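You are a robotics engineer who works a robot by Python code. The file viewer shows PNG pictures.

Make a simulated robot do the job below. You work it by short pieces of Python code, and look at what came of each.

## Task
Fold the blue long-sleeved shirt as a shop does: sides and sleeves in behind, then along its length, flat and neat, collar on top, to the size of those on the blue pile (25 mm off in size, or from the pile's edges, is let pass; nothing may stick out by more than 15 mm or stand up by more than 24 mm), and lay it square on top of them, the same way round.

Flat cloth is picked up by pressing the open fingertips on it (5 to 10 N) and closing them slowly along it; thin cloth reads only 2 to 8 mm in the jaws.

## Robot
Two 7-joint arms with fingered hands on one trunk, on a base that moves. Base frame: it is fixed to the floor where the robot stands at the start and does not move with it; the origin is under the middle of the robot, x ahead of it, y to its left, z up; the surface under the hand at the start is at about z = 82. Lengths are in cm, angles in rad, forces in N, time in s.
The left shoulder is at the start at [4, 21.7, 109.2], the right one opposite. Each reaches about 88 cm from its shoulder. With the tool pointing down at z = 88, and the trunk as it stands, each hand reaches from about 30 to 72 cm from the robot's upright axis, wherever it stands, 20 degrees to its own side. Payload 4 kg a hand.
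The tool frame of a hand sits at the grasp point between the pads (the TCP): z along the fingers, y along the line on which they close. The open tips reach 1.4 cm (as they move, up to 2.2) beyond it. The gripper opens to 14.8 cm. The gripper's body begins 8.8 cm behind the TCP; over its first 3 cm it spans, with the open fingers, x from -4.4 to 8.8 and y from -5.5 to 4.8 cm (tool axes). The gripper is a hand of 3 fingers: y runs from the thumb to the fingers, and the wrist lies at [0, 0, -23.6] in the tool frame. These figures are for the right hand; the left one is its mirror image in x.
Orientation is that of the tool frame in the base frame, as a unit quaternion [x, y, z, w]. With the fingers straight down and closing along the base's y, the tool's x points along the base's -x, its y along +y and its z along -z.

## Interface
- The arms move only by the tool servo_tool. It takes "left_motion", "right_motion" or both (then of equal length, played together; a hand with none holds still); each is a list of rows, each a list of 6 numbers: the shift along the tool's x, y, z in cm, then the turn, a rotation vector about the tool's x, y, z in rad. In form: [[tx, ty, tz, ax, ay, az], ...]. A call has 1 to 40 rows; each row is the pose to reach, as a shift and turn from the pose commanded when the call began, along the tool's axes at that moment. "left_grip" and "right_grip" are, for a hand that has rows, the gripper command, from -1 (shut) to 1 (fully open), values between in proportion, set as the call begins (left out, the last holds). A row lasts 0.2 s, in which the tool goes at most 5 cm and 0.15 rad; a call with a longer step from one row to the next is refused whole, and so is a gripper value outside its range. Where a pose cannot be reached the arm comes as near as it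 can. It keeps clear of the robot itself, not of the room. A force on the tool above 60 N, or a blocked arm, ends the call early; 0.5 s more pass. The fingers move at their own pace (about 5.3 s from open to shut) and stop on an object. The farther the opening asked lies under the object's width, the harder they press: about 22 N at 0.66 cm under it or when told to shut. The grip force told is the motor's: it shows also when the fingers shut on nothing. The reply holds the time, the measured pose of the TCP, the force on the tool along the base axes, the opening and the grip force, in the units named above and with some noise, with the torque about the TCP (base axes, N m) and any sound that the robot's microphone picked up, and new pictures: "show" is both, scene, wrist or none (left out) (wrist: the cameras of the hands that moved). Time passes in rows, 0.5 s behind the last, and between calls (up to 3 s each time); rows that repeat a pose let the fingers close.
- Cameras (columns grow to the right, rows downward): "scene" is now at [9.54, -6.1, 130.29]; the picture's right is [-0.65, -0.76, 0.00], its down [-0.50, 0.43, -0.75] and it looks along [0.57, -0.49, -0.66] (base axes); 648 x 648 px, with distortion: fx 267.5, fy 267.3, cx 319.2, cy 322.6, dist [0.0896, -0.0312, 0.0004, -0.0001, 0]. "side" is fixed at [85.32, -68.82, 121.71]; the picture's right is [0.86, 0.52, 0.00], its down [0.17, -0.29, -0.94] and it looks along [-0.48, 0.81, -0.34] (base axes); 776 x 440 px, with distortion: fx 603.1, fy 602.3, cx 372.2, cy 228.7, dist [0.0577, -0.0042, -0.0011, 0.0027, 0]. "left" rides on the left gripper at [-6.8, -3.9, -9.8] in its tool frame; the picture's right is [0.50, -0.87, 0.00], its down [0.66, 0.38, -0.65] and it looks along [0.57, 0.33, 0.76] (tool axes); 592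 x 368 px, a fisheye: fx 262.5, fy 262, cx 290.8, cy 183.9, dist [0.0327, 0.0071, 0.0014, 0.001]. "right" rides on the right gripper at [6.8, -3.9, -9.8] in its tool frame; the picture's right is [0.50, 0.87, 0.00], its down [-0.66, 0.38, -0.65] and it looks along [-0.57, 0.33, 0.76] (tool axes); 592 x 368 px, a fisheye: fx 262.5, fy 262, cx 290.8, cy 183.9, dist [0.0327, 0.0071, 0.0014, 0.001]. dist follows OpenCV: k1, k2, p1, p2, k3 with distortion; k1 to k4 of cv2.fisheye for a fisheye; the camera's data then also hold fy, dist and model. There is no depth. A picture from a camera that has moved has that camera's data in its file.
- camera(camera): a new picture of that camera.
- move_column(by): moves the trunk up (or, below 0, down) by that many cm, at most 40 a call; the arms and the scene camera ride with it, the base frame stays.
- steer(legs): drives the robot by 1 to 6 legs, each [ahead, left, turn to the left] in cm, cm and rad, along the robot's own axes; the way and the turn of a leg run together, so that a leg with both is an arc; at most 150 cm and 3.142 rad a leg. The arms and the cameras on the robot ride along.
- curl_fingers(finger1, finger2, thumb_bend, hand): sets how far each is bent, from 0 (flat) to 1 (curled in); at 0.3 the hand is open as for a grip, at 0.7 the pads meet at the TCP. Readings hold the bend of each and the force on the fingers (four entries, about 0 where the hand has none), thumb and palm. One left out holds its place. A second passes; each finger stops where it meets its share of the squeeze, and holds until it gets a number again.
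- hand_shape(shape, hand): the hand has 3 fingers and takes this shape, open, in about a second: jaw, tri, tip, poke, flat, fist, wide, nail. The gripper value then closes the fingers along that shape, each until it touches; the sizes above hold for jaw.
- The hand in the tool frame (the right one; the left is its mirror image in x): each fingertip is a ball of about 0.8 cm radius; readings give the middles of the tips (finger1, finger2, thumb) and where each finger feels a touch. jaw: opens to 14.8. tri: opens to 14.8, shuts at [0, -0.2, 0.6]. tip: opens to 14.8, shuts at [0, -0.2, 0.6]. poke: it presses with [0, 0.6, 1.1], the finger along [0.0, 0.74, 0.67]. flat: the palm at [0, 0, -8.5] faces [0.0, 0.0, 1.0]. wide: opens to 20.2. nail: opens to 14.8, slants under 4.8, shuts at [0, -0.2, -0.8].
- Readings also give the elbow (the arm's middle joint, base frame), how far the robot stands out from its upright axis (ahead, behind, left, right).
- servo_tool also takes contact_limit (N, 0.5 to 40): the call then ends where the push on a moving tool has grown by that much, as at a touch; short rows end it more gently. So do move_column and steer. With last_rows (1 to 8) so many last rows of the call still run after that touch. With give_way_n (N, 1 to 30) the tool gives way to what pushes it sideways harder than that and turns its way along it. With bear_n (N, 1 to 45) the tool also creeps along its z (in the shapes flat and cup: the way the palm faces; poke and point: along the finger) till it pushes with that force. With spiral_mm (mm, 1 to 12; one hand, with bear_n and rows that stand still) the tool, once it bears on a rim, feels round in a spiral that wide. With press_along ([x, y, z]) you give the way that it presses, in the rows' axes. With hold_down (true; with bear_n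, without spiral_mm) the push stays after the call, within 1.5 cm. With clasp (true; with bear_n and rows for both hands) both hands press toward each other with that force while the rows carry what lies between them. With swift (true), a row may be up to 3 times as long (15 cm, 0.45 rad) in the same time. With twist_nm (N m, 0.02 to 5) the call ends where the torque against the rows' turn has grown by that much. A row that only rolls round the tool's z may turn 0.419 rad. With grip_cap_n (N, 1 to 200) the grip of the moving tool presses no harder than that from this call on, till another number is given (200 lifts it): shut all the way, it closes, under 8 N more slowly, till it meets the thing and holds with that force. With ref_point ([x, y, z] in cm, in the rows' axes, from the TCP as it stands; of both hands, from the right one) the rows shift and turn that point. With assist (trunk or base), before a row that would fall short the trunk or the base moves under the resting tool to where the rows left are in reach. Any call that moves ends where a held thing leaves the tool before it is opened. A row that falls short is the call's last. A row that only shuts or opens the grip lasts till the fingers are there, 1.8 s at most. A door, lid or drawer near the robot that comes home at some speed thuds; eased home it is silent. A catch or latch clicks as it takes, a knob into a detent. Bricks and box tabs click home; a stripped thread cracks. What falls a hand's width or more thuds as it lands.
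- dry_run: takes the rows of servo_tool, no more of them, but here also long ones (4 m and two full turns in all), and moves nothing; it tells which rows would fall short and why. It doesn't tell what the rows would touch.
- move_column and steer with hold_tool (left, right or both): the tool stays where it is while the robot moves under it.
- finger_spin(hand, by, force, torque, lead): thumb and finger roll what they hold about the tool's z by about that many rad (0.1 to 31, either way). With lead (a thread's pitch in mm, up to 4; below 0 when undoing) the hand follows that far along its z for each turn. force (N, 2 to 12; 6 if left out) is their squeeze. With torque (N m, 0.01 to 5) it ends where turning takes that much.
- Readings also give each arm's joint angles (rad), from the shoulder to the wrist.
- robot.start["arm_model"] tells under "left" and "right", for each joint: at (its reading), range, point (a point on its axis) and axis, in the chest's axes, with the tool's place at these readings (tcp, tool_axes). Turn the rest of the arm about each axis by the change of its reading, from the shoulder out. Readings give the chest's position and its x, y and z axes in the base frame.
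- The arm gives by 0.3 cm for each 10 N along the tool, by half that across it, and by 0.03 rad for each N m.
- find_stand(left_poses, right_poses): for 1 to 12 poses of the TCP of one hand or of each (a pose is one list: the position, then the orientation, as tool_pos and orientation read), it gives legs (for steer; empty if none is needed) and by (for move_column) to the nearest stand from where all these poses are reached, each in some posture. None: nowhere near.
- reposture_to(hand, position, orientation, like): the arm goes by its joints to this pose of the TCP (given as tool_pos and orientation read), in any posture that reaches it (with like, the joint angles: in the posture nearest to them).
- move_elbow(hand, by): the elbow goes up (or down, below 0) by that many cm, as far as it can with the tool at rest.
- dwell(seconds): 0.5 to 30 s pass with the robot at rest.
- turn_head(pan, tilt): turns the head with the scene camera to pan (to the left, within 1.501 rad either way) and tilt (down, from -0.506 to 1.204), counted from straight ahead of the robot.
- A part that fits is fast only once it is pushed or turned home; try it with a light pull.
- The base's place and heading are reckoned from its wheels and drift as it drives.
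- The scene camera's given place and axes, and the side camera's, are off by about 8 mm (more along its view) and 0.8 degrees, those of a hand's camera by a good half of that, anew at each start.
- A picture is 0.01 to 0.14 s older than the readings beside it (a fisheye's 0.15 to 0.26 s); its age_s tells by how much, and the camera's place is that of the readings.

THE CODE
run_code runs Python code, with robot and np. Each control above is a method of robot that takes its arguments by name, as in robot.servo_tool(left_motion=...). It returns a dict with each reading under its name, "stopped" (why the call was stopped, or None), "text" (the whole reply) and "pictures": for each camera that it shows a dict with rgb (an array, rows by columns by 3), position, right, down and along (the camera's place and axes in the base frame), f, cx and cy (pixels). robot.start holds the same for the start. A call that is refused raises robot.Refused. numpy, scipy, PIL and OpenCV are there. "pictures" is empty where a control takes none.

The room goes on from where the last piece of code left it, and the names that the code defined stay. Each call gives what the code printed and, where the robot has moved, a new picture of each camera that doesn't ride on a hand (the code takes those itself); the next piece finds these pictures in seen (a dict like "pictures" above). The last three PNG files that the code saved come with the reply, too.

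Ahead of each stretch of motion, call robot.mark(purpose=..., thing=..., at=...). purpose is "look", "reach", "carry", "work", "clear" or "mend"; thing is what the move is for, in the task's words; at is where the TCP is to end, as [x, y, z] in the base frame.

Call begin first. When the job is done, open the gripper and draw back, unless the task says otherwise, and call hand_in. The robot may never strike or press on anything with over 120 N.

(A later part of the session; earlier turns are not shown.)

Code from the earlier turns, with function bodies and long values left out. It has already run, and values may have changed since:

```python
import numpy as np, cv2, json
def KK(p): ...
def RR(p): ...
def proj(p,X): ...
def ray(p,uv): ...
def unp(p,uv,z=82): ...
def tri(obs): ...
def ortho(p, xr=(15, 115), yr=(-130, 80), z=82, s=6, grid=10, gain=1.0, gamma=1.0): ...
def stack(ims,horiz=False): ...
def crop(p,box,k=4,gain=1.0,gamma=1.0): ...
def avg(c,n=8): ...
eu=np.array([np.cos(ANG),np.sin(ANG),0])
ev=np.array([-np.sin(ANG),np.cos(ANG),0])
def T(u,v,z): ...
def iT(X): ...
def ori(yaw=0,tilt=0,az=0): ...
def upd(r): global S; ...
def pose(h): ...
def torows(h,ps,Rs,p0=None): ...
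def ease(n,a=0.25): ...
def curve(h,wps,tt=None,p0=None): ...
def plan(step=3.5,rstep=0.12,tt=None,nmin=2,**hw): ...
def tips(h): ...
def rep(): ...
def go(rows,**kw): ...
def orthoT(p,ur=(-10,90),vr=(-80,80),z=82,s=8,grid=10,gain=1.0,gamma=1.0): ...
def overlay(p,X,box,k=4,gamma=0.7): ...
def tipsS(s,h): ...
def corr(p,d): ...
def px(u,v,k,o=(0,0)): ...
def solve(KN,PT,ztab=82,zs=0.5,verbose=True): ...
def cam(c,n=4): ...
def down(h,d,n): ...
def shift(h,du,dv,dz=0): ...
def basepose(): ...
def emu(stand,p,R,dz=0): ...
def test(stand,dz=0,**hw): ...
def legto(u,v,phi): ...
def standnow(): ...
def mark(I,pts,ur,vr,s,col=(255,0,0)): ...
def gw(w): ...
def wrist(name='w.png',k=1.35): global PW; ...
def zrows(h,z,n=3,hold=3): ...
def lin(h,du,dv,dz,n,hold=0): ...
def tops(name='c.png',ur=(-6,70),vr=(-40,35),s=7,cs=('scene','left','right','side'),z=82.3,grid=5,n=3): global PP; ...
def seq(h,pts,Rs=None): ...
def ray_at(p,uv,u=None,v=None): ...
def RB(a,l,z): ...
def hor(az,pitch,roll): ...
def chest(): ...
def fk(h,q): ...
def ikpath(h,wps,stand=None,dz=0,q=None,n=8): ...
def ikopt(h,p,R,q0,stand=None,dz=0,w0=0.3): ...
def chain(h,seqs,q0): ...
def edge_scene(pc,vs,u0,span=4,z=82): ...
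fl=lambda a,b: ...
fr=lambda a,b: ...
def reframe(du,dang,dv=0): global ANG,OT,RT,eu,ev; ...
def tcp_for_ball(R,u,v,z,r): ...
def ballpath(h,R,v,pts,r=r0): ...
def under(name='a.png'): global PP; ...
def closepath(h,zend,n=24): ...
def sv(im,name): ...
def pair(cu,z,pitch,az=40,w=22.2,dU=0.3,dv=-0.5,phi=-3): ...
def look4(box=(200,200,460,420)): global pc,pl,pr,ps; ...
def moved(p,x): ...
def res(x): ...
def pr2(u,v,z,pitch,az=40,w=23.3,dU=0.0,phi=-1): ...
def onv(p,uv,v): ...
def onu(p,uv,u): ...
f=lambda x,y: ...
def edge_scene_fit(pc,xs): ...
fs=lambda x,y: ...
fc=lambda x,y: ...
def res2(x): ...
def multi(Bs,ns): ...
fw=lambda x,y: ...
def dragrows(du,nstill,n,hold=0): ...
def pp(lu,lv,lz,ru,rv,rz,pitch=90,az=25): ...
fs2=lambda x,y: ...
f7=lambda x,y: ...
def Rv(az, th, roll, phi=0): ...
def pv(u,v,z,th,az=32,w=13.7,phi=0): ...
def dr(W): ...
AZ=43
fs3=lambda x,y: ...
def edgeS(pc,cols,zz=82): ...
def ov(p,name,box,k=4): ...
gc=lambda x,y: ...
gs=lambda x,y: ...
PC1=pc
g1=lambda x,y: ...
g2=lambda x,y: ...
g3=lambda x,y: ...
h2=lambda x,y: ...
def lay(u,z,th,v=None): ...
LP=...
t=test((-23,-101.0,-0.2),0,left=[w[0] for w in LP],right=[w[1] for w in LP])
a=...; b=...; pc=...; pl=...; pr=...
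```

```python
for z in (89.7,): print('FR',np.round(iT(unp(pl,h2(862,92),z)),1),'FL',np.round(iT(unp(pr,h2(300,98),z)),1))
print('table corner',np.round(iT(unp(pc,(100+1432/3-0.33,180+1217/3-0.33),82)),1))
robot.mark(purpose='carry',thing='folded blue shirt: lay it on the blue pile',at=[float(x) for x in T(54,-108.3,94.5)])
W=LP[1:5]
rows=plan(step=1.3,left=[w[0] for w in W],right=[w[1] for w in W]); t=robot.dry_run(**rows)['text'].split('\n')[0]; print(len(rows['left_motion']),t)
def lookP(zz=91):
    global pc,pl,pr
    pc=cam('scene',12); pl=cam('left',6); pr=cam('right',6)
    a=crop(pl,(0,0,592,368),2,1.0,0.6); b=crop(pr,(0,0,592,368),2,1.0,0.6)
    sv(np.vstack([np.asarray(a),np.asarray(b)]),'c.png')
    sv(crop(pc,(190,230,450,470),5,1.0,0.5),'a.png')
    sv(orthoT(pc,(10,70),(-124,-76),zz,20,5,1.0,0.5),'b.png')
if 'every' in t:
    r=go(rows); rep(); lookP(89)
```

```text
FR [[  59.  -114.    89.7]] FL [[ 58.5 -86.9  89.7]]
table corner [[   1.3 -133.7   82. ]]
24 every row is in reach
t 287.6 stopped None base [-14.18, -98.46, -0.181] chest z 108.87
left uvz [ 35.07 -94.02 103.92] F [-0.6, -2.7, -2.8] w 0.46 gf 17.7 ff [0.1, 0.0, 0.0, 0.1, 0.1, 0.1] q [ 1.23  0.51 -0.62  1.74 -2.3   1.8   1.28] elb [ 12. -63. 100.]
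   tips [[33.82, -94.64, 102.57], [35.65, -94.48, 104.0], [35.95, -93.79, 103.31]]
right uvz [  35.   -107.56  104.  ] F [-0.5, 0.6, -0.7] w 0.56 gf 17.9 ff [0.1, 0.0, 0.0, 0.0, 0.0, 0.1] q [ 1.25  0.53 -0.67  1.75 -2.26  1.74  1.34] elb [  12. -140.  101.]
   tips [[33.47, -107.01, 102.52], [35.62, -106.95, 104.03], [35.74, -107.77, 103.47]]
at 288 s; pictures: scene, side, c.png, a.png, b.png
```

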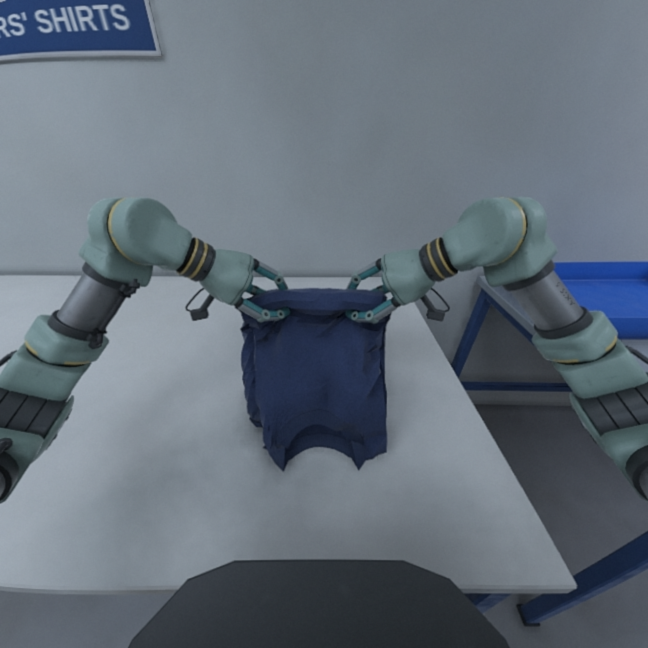

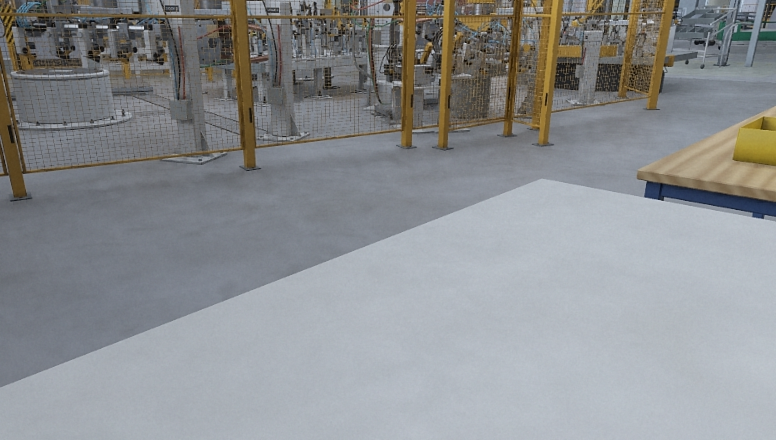

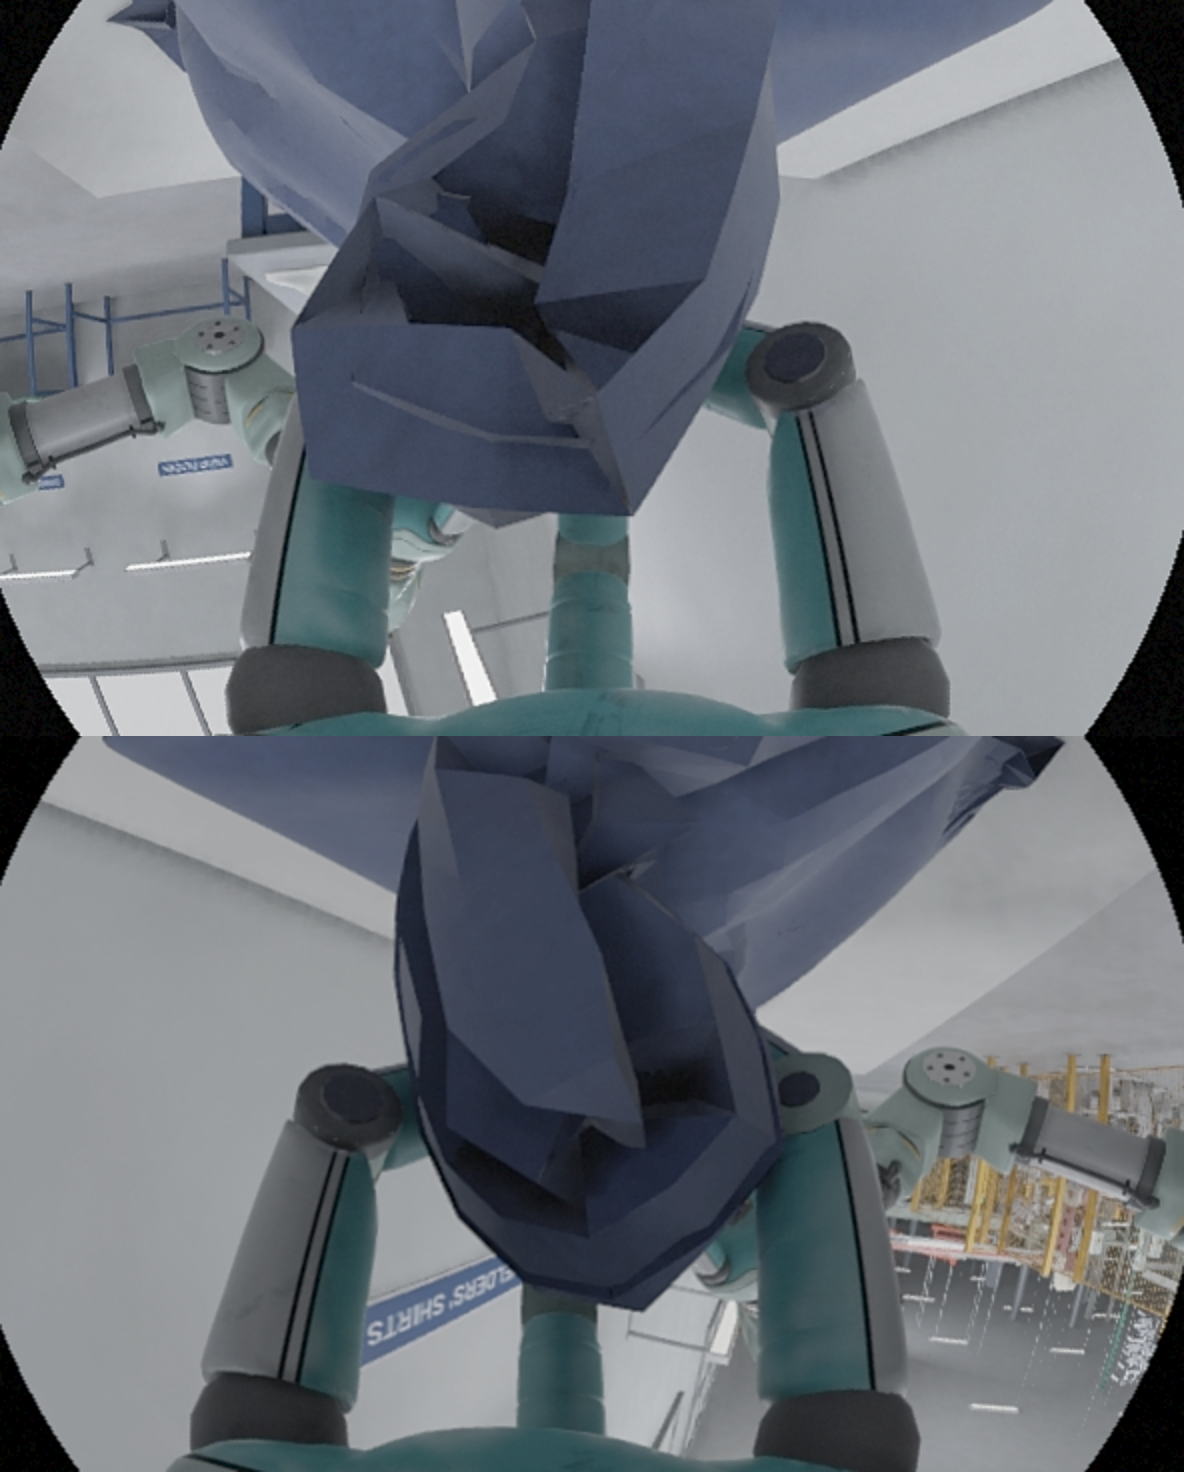

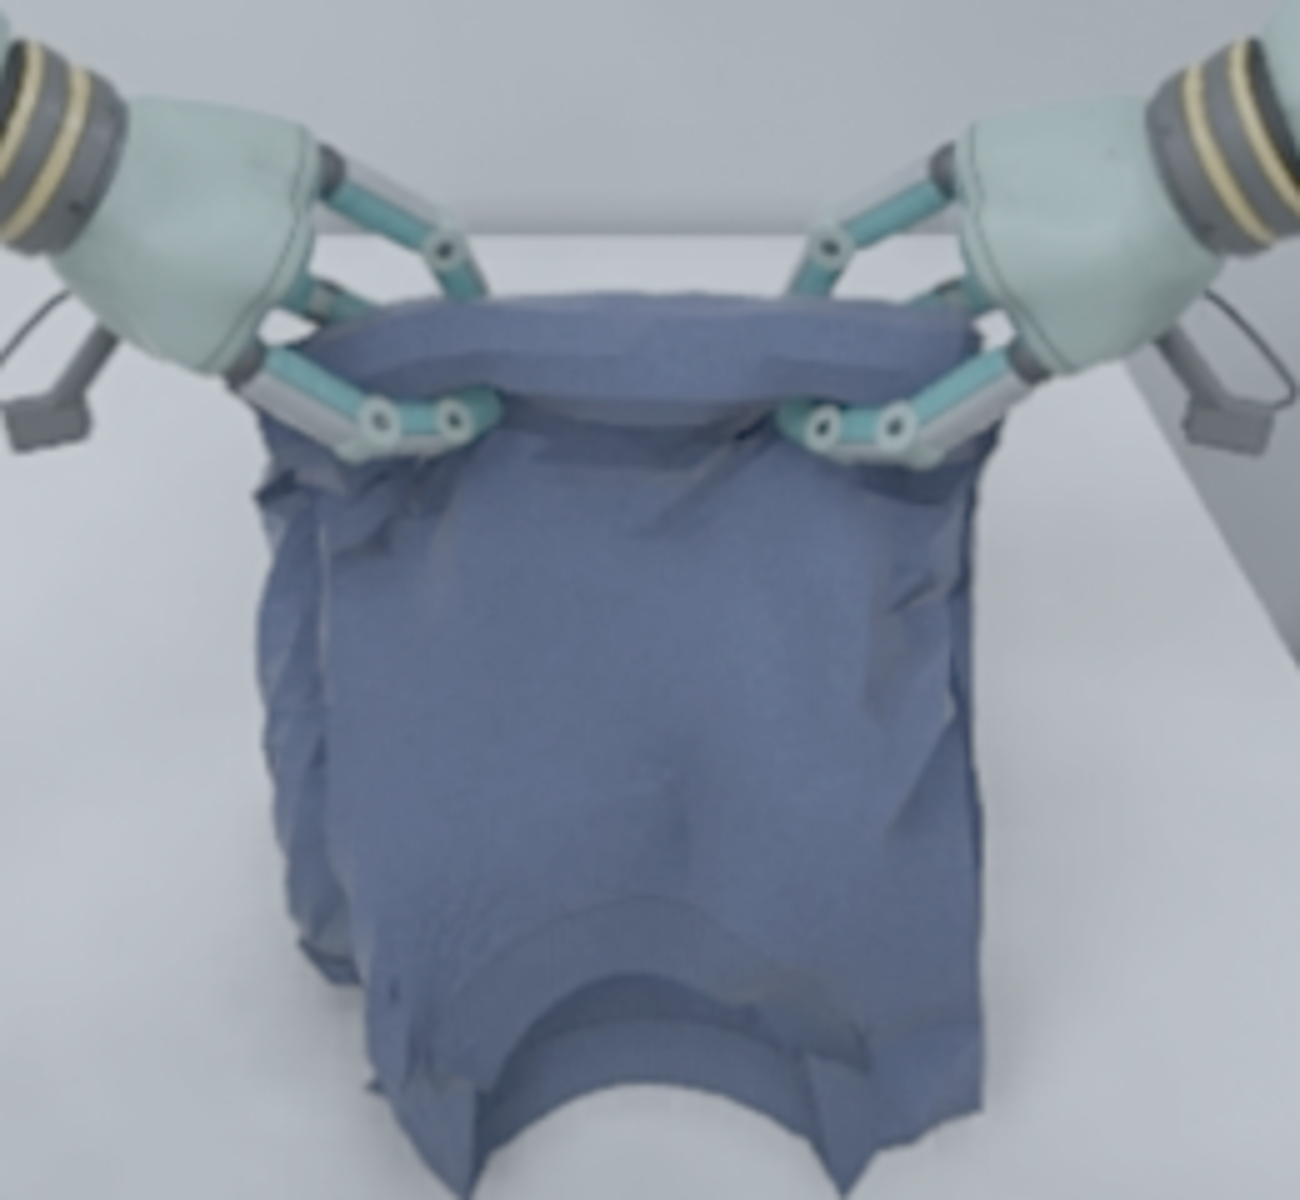

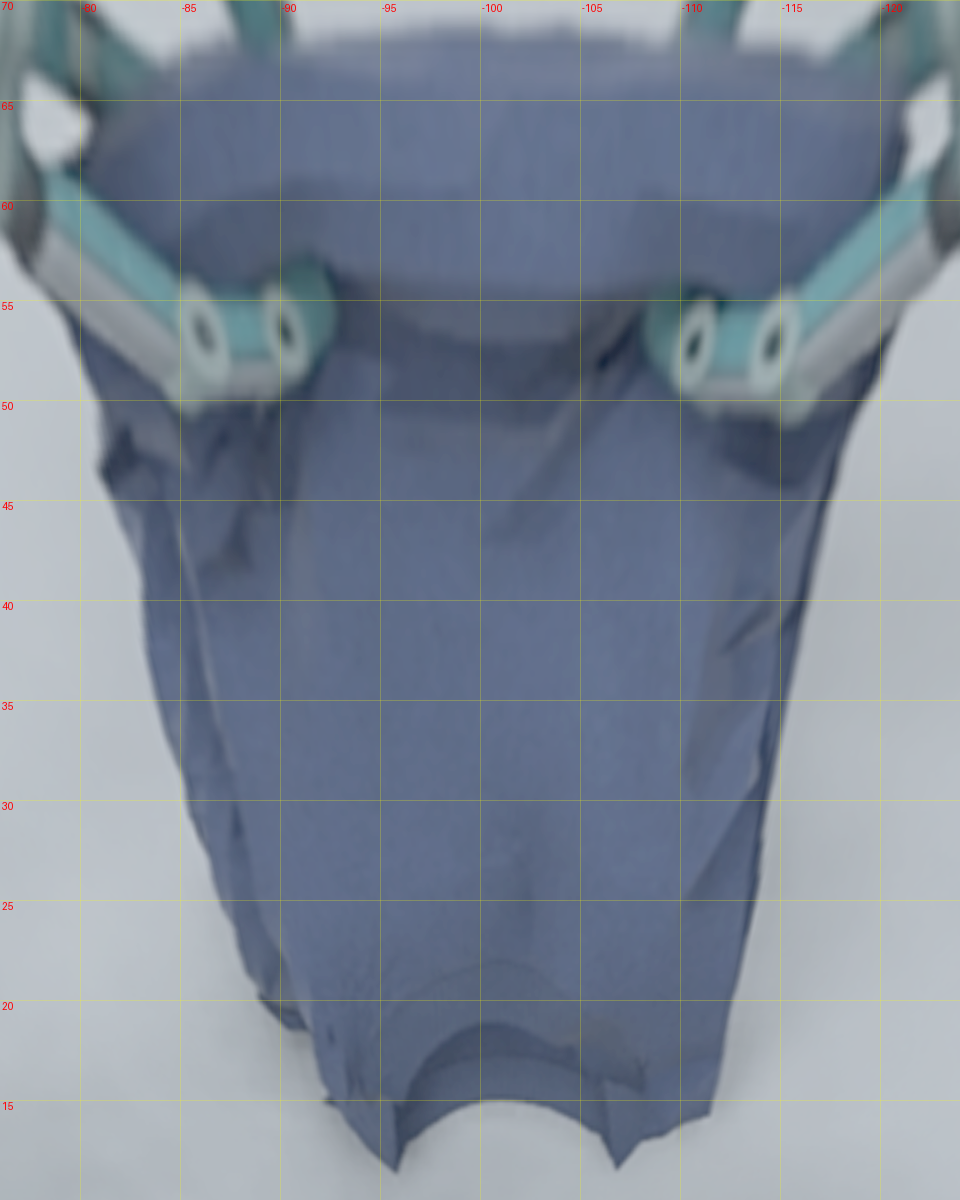

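```python
W=[lay(41,100.5,59,-99.7),lay(47,97.5,58,-99.6),lay(51.5,95.7,58,-100.0)]
rows=plan(step=1.1,left=[w[0] for w in W],right=[w[1] for w in W]); t=robot.dry_run(**rows)['text'].split('\n')[0]; print(len(rows['left_motion']),t)
if 'every' in t:
    r=go(rows); rep(); lookP(91)
```

```text
21 every row is in reach
t 292.4 stopped None base [-14.19, -98.46, -0.181] chest z 108.89
left uvz [ 51.56 -93.23  95.74] F [-0.1, -2.1, -1.5] w 0.46 gf 17.8 ff [0.0, 0.1, 0.0, 0.0, 0.0, 0.0] q [ 1.32  0.27 -0.68  0.86 -2.19  1.51  0.71] elb [ 16. -71. 102.]
   tips [[50.29, -93.79, 94.32], [52.14, -93.68, 95.85], [52.47, -93.0, 95.17]]
right uvz [  51.56 -106.75   95.73] F [-1.4, 0.4, 1.1] w 0.55 gf 18.1 ff [0.0, 0.1, 0.0, 0.0, 0.0, 0.1] q [ 1.33  0.26 -0.73  0.86 -2.16  1.46  0.77] elb [  16. -130.  102.]
   tips [[50.11, -106.16, 94.11], [52.17, -106.13, 95.79], [52.36, -107.02, 95.22]]
at 292 s; pictures: scene, side, c.png, a.png, b.png
```

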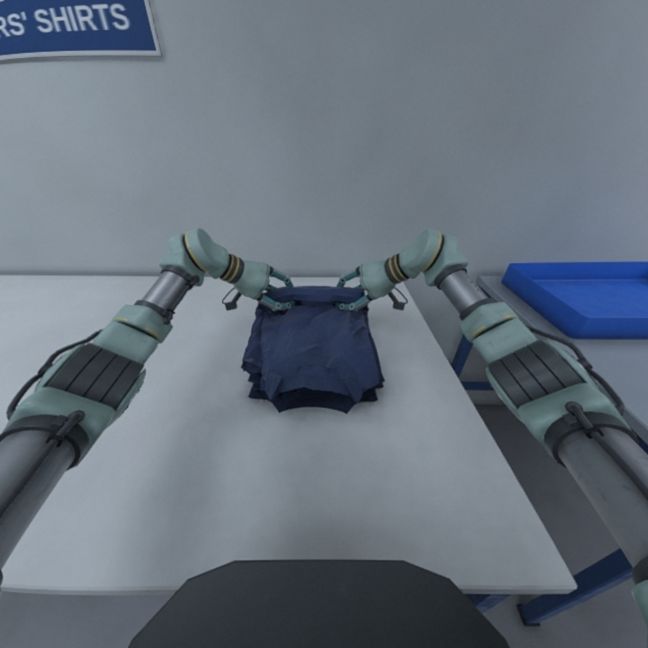

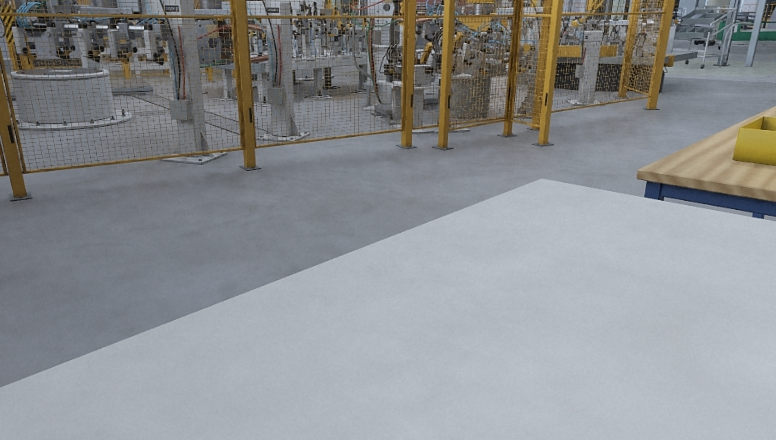

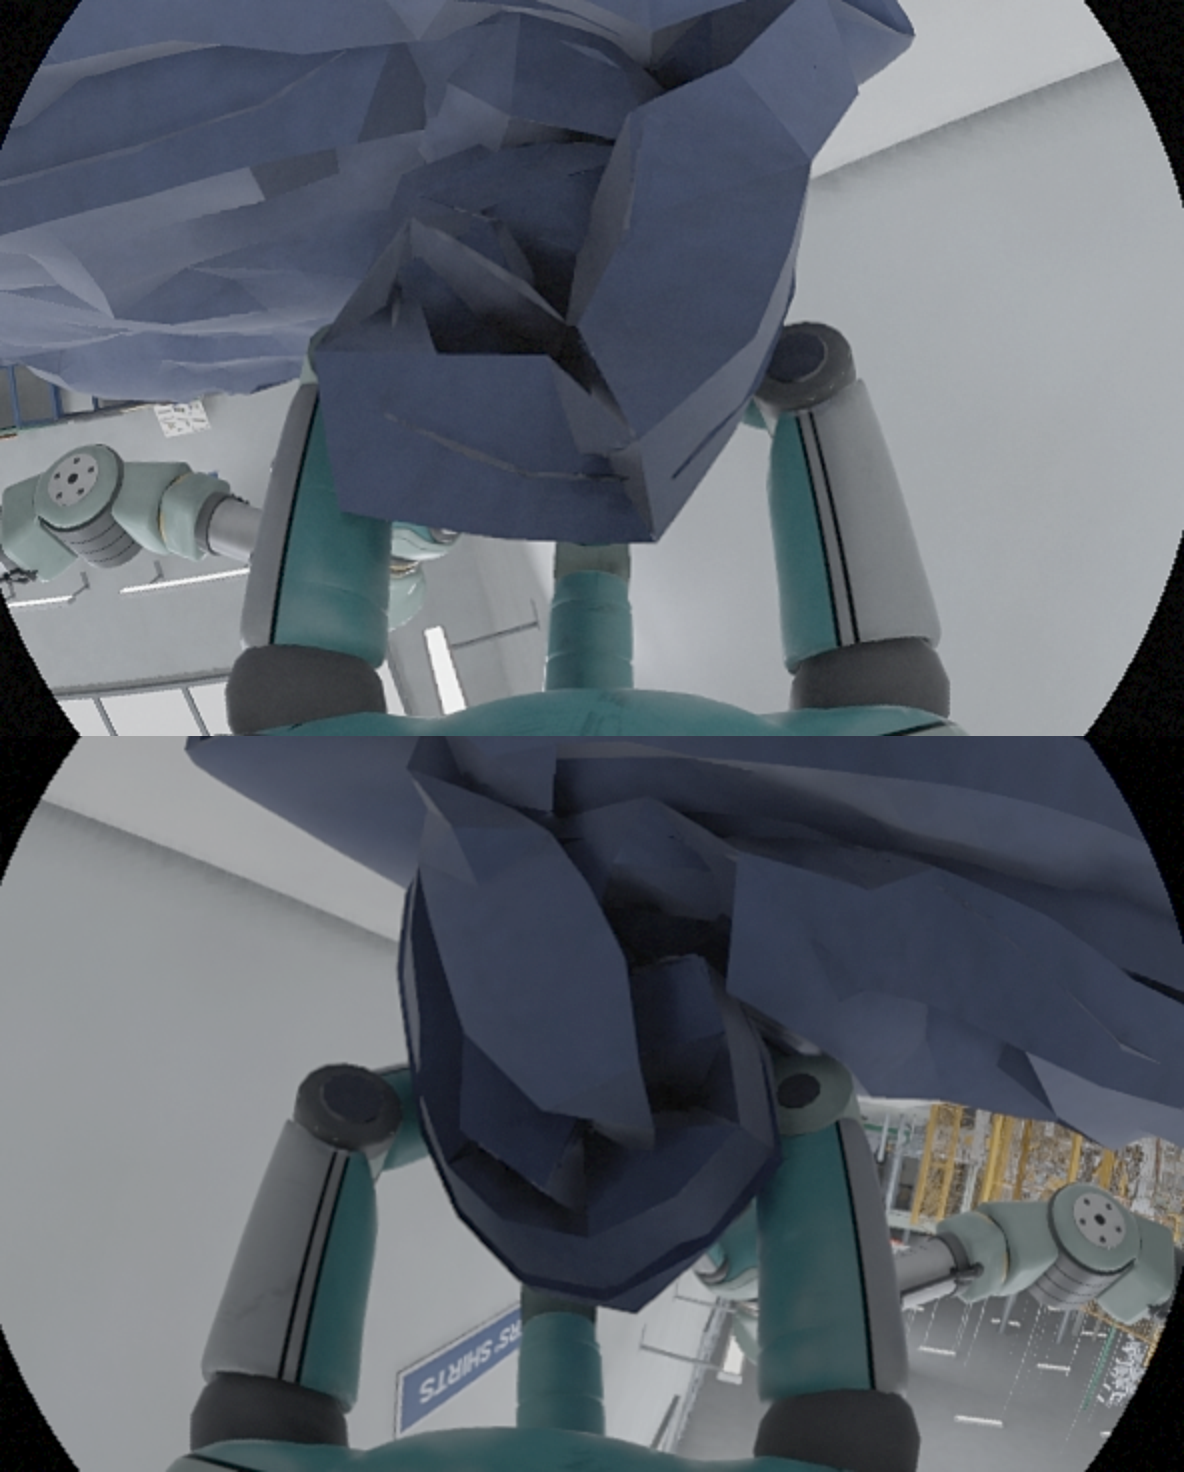

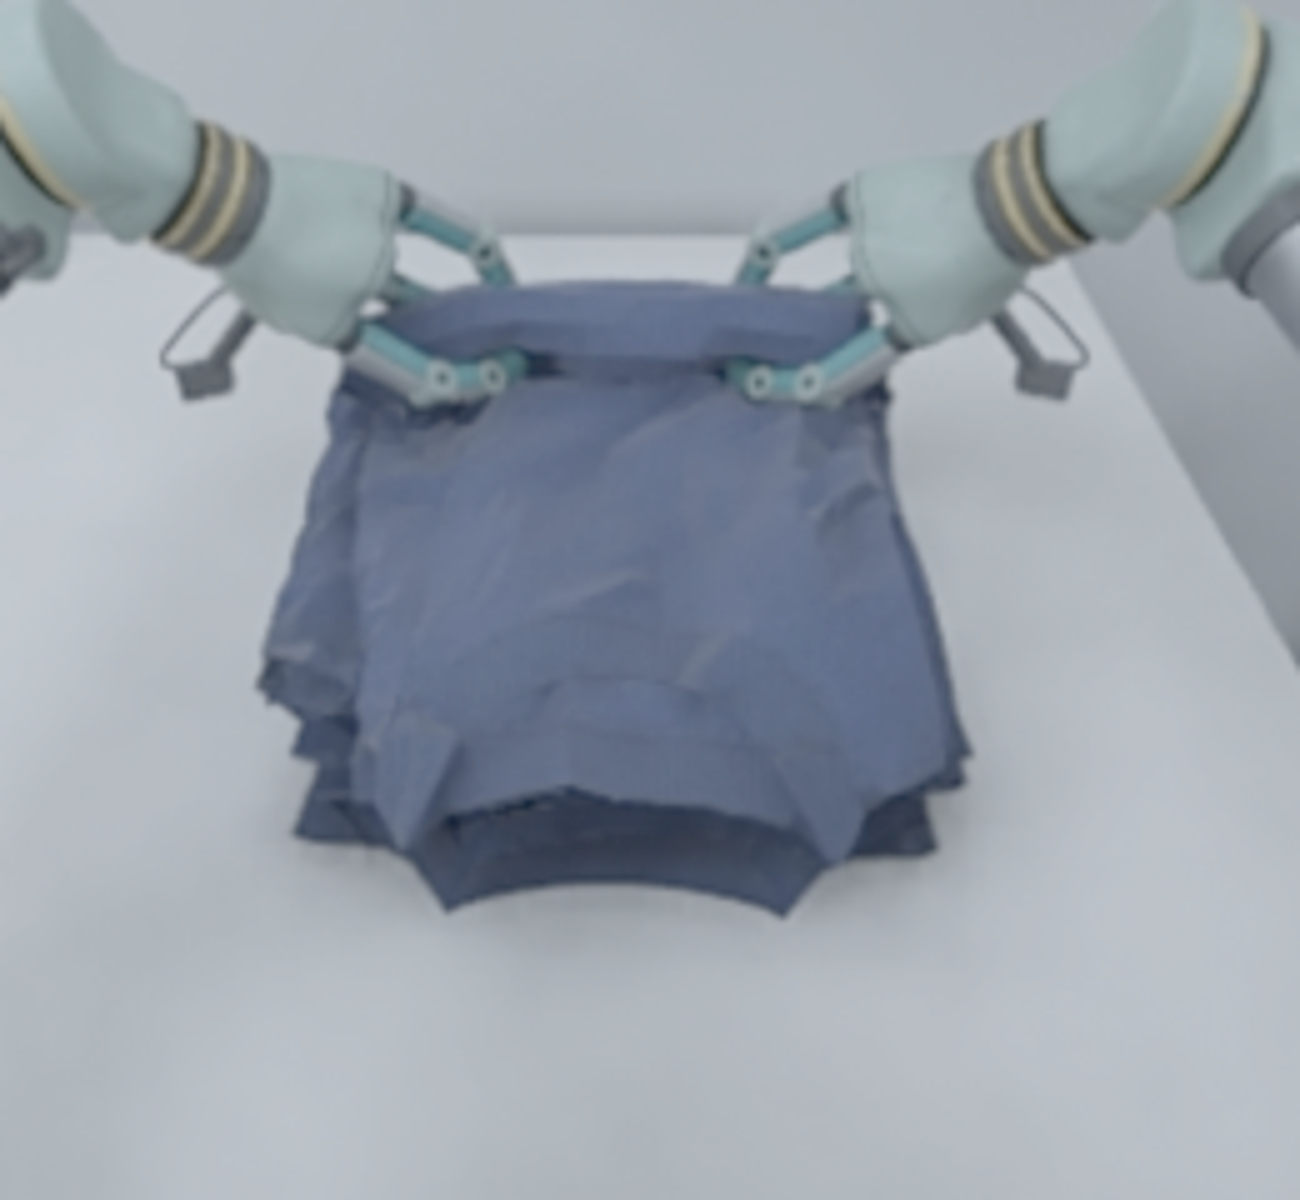

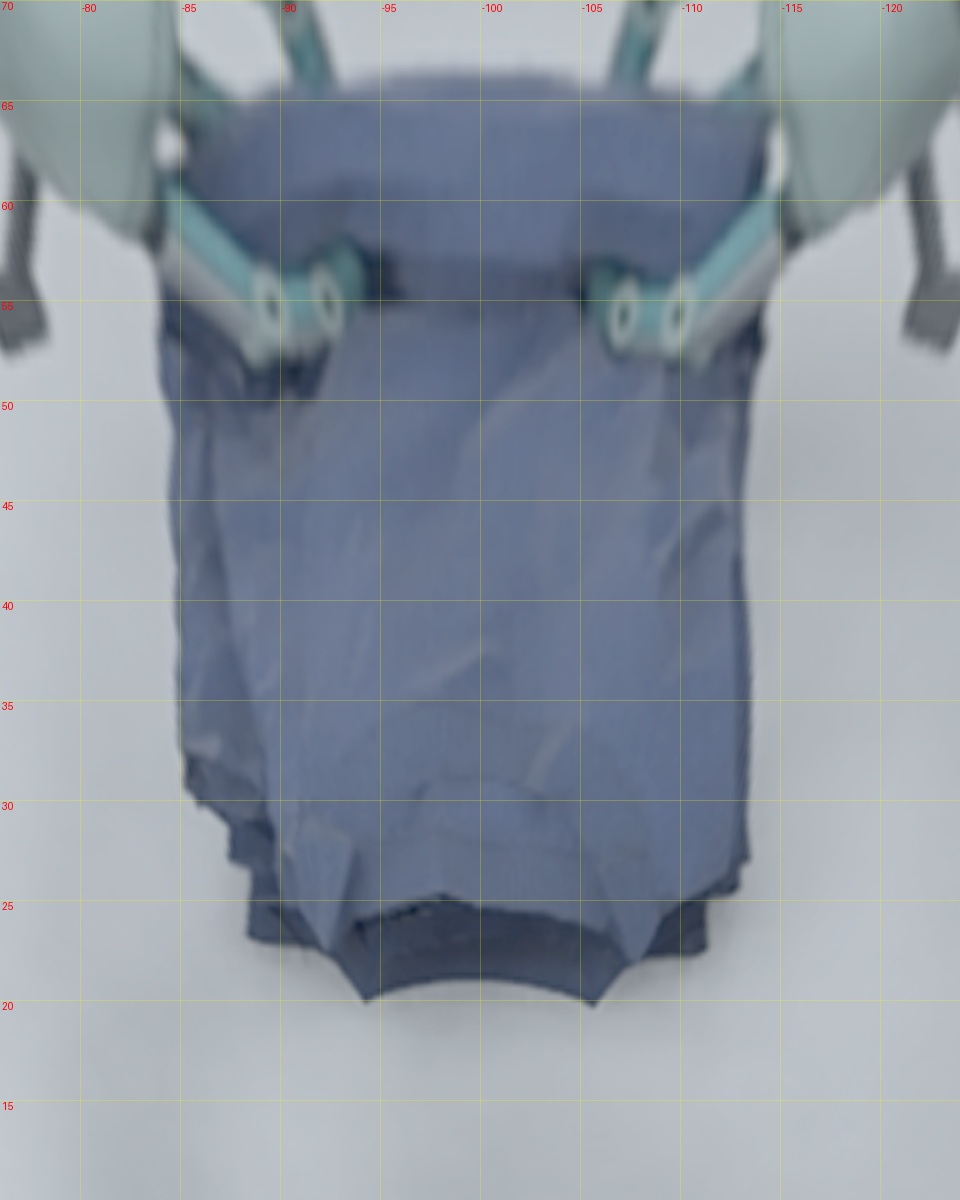

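```python
g5=lambda x,y:(190+x/5-0.4,230+y/5-0.4)
P1=dict(PC1); P1['position']=np.array(PC1['position'])+eu*(-0.2)+ev*0.8
for n,a,b in [('bot L tip',(502,785),(448,913)),('bot R tip',(886,795),(785,918)),('bot L corner',(284,719),(294,835)),('bot R corner',(1026,735),(937,851)),('mid R corner',(1072,657),(966,783)),('top R hem',(1112,612),(972,755))]:
    t=tri([(P1,g1(*a)),(pc,g5(*b))]); print(n,np.round(iT(t[0]),1),t[1])
for n,xy in [('our L tip',(405,852)),('our R tip',(840,862)),('our R corner',(945,762)),('our L corner',(352,775)),('hem L corner',(257,686)),('neck back',(600,795))]:
    print(n,[np.round(iT(unp(pc,g5(*xy),z))[0],1).tolist() for z in (88.5,90,91.5,93)])
print(np.round(iT(np.array(pl['position'])),1),np.round(iT(np.array(pr['position'])),1))
for z in (89,89.5,90): print(z,'FL',np.round(iT(unp(pl,h2(913,38),z)),1),'FR',np.round(iT(unp(pr,h2(186,14),z)),1),np.round(iT(unp(pr,h2(400,148),z)),1))
for n,o in [('FL',[(P1,g1(165,275)),(pl,h2(913,38))]),('FR',[(P1,g1(714,264)),(pr,h2(186,14))])]:
    t=tri(o); print(n,np.round(iT(t[0]),1),t[1])
pc=cam('scene',24)
sv(crop(pc,(230,340,400,425),9,1.0,0.42),'a.png')
```

```text
bot L tip [ 26.7 -92.7  81.8] [array([0.1, 0.2]), array([-0.1, -0.3])]
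bot R tip [  26.4 -106.8   81.8] [array([-0., -0.]), array([0., 0.])]
bot L corner [ 30.5 -85.4  82.1] [array([0.1, 0.2]), array([-0.1, -0.2])]
bot R corner [  29.4 -113.6   82.4] [array([0.1, 0.1]), array([-0.1, -0.2])]
mid R corner [  30.6 -114.7   85.4] [array([0.1, 0.1]), array([-0.1, -0.1])]
top R hem [  29.8 -114.4   88.1] [array([0.2, 0.2]), array([-0.1, -0.3])]
our L tip [[24.4, -91.9, 88.5], [23.2, -92.2, 90.0], [22.0, -92.6, 91.5], [20.8, -92.9, 93.0]]
our R tip [[23.9, -108.3, 88.5], [22.7, -108.0, 90.0], [21.5, -107.8, 91.5], [20.3, -107.5, 93.0]]
our R corner [[28.9, -113.1, 88.5], [27.5, -112.7, 90.0], [26.1, -112.2, 91.5], [24.8, -111.8, 93.0]]
our L corner [[28.2, -89.2, 88.5], [26.8, -89.6, 90.0], [25.5, -90.1, 91.5], [24.1, -90.5, 93.0]]
hem L corner [[33.2, -84.2, 88.5], [31.7, -84.8, 90.0], [30.2, -85.4, 91.5], [28.6, -86.0, 93.0]]
neck back [[27.1, -99.2, 88.5], [25.8, -99.2, 90.0], [24.5, -99.3, 91.5], [23.2, -99.4, 93.0]]
[ 46.7 -81.6  96. ] [  46.4 -118.4   95.9]
89 FL [[ 60.4 -88.1  89. ]] FR [[  60.2 -113.9   89. ]] [[  61.2 -103.8   89. ]]
89.5 FL [[ 59.4 -87.6  89.5]] FR [[  59.2 -114.2   89.5]] [[  60.1 -104.9   89.5]]
90 FL [[ 58.5 -87.1  90. ]] FR [[  58.2 -114.6   90. ]] [[  59.1 -105.9   90. ]]
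FL [ 57.  -86.3  90.5] [array([ 0.4, -0.6]), array([ 0.1, -5.7])]
FR [  59.3 -114.2   89.5] [array([-0. ,  0.1]), array([-0.5,  1. ])]
at 292 s; pictures: a.png
```

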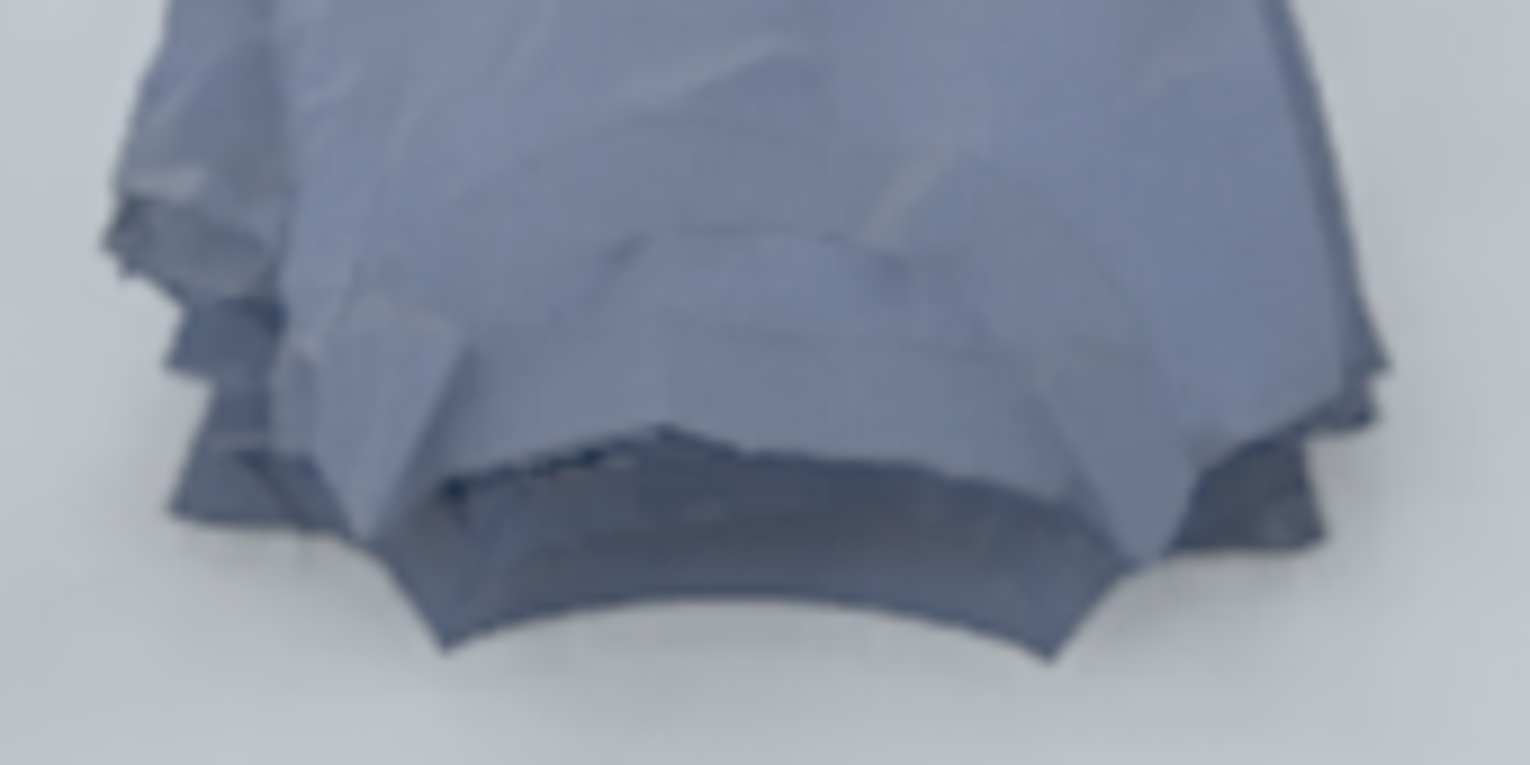

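```python
for th in (62,60,58):
    W=[lay(53,95.2,59,-100.6),lay(54.1,94.6,th,-101.0)]
    rows=plan(step=0.6,left=[w[0] for w in W],right=[w[1] for w in W]); t=robot.dry_run(**rows)['text'].split('\n')[0]; print(th,len(rows['left_motion']),t[:150])
    if 'every' in t: break
if th==62:
    W=[lay(53,95.2,59,-100.6),lay(54.1,94.6,60,-101.0)]; rows=plan(step=0.6,left=[w[0] for w in W],right=[w[1] for w in W])
if 'every' in t:
    r=go(rows); rep(); lookP(91)
```

```text
62 7 left hand would fall short: row 7 (row 7: the arm is stretched; short by 0.3 cm and 0.017 rad; no clear posture reaches the last pose from here; it do
60 6 every row is in reach
t 294.6 stopped None base [-14.19, -98.46, -0.181] chest z 108.89
left uvz [ 54.35 -94.19  94.66] F [-0.9, -1.6, -0.6] w 0.46 gf 17.7 ff [0.0, 0.0, 0.0, 0.1, 0.0, 0.0] q [ 1.47  0.11 -0.67  0.35 -2.13  1.47  0.44] elb [ 17. -77. 108.]
   tips [[53.11, -94.75, 93.46], [54.93, -94.65, 94.75], [55.25, -93.96, 94.07]]
right uvz [  54.26 -107.78   94.71] F [-2.3, 1.9, 3.0] w 0.55 gf 18.2 ff [0.0, 0.1, 0.0, 0.0, 0.1, 0.0] q [ 1.44  0.15 -0.72  0.44 -2.09  1.45  0.51] elb [  17. -126.  107.]
   tips [[52.65, -107.1, 93.26], [55.01, -107.12, 94.79], [55.04, -108.05, 94.18]]
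at 297 s; pictures: scene, side, c.png, a.png, b.png
```

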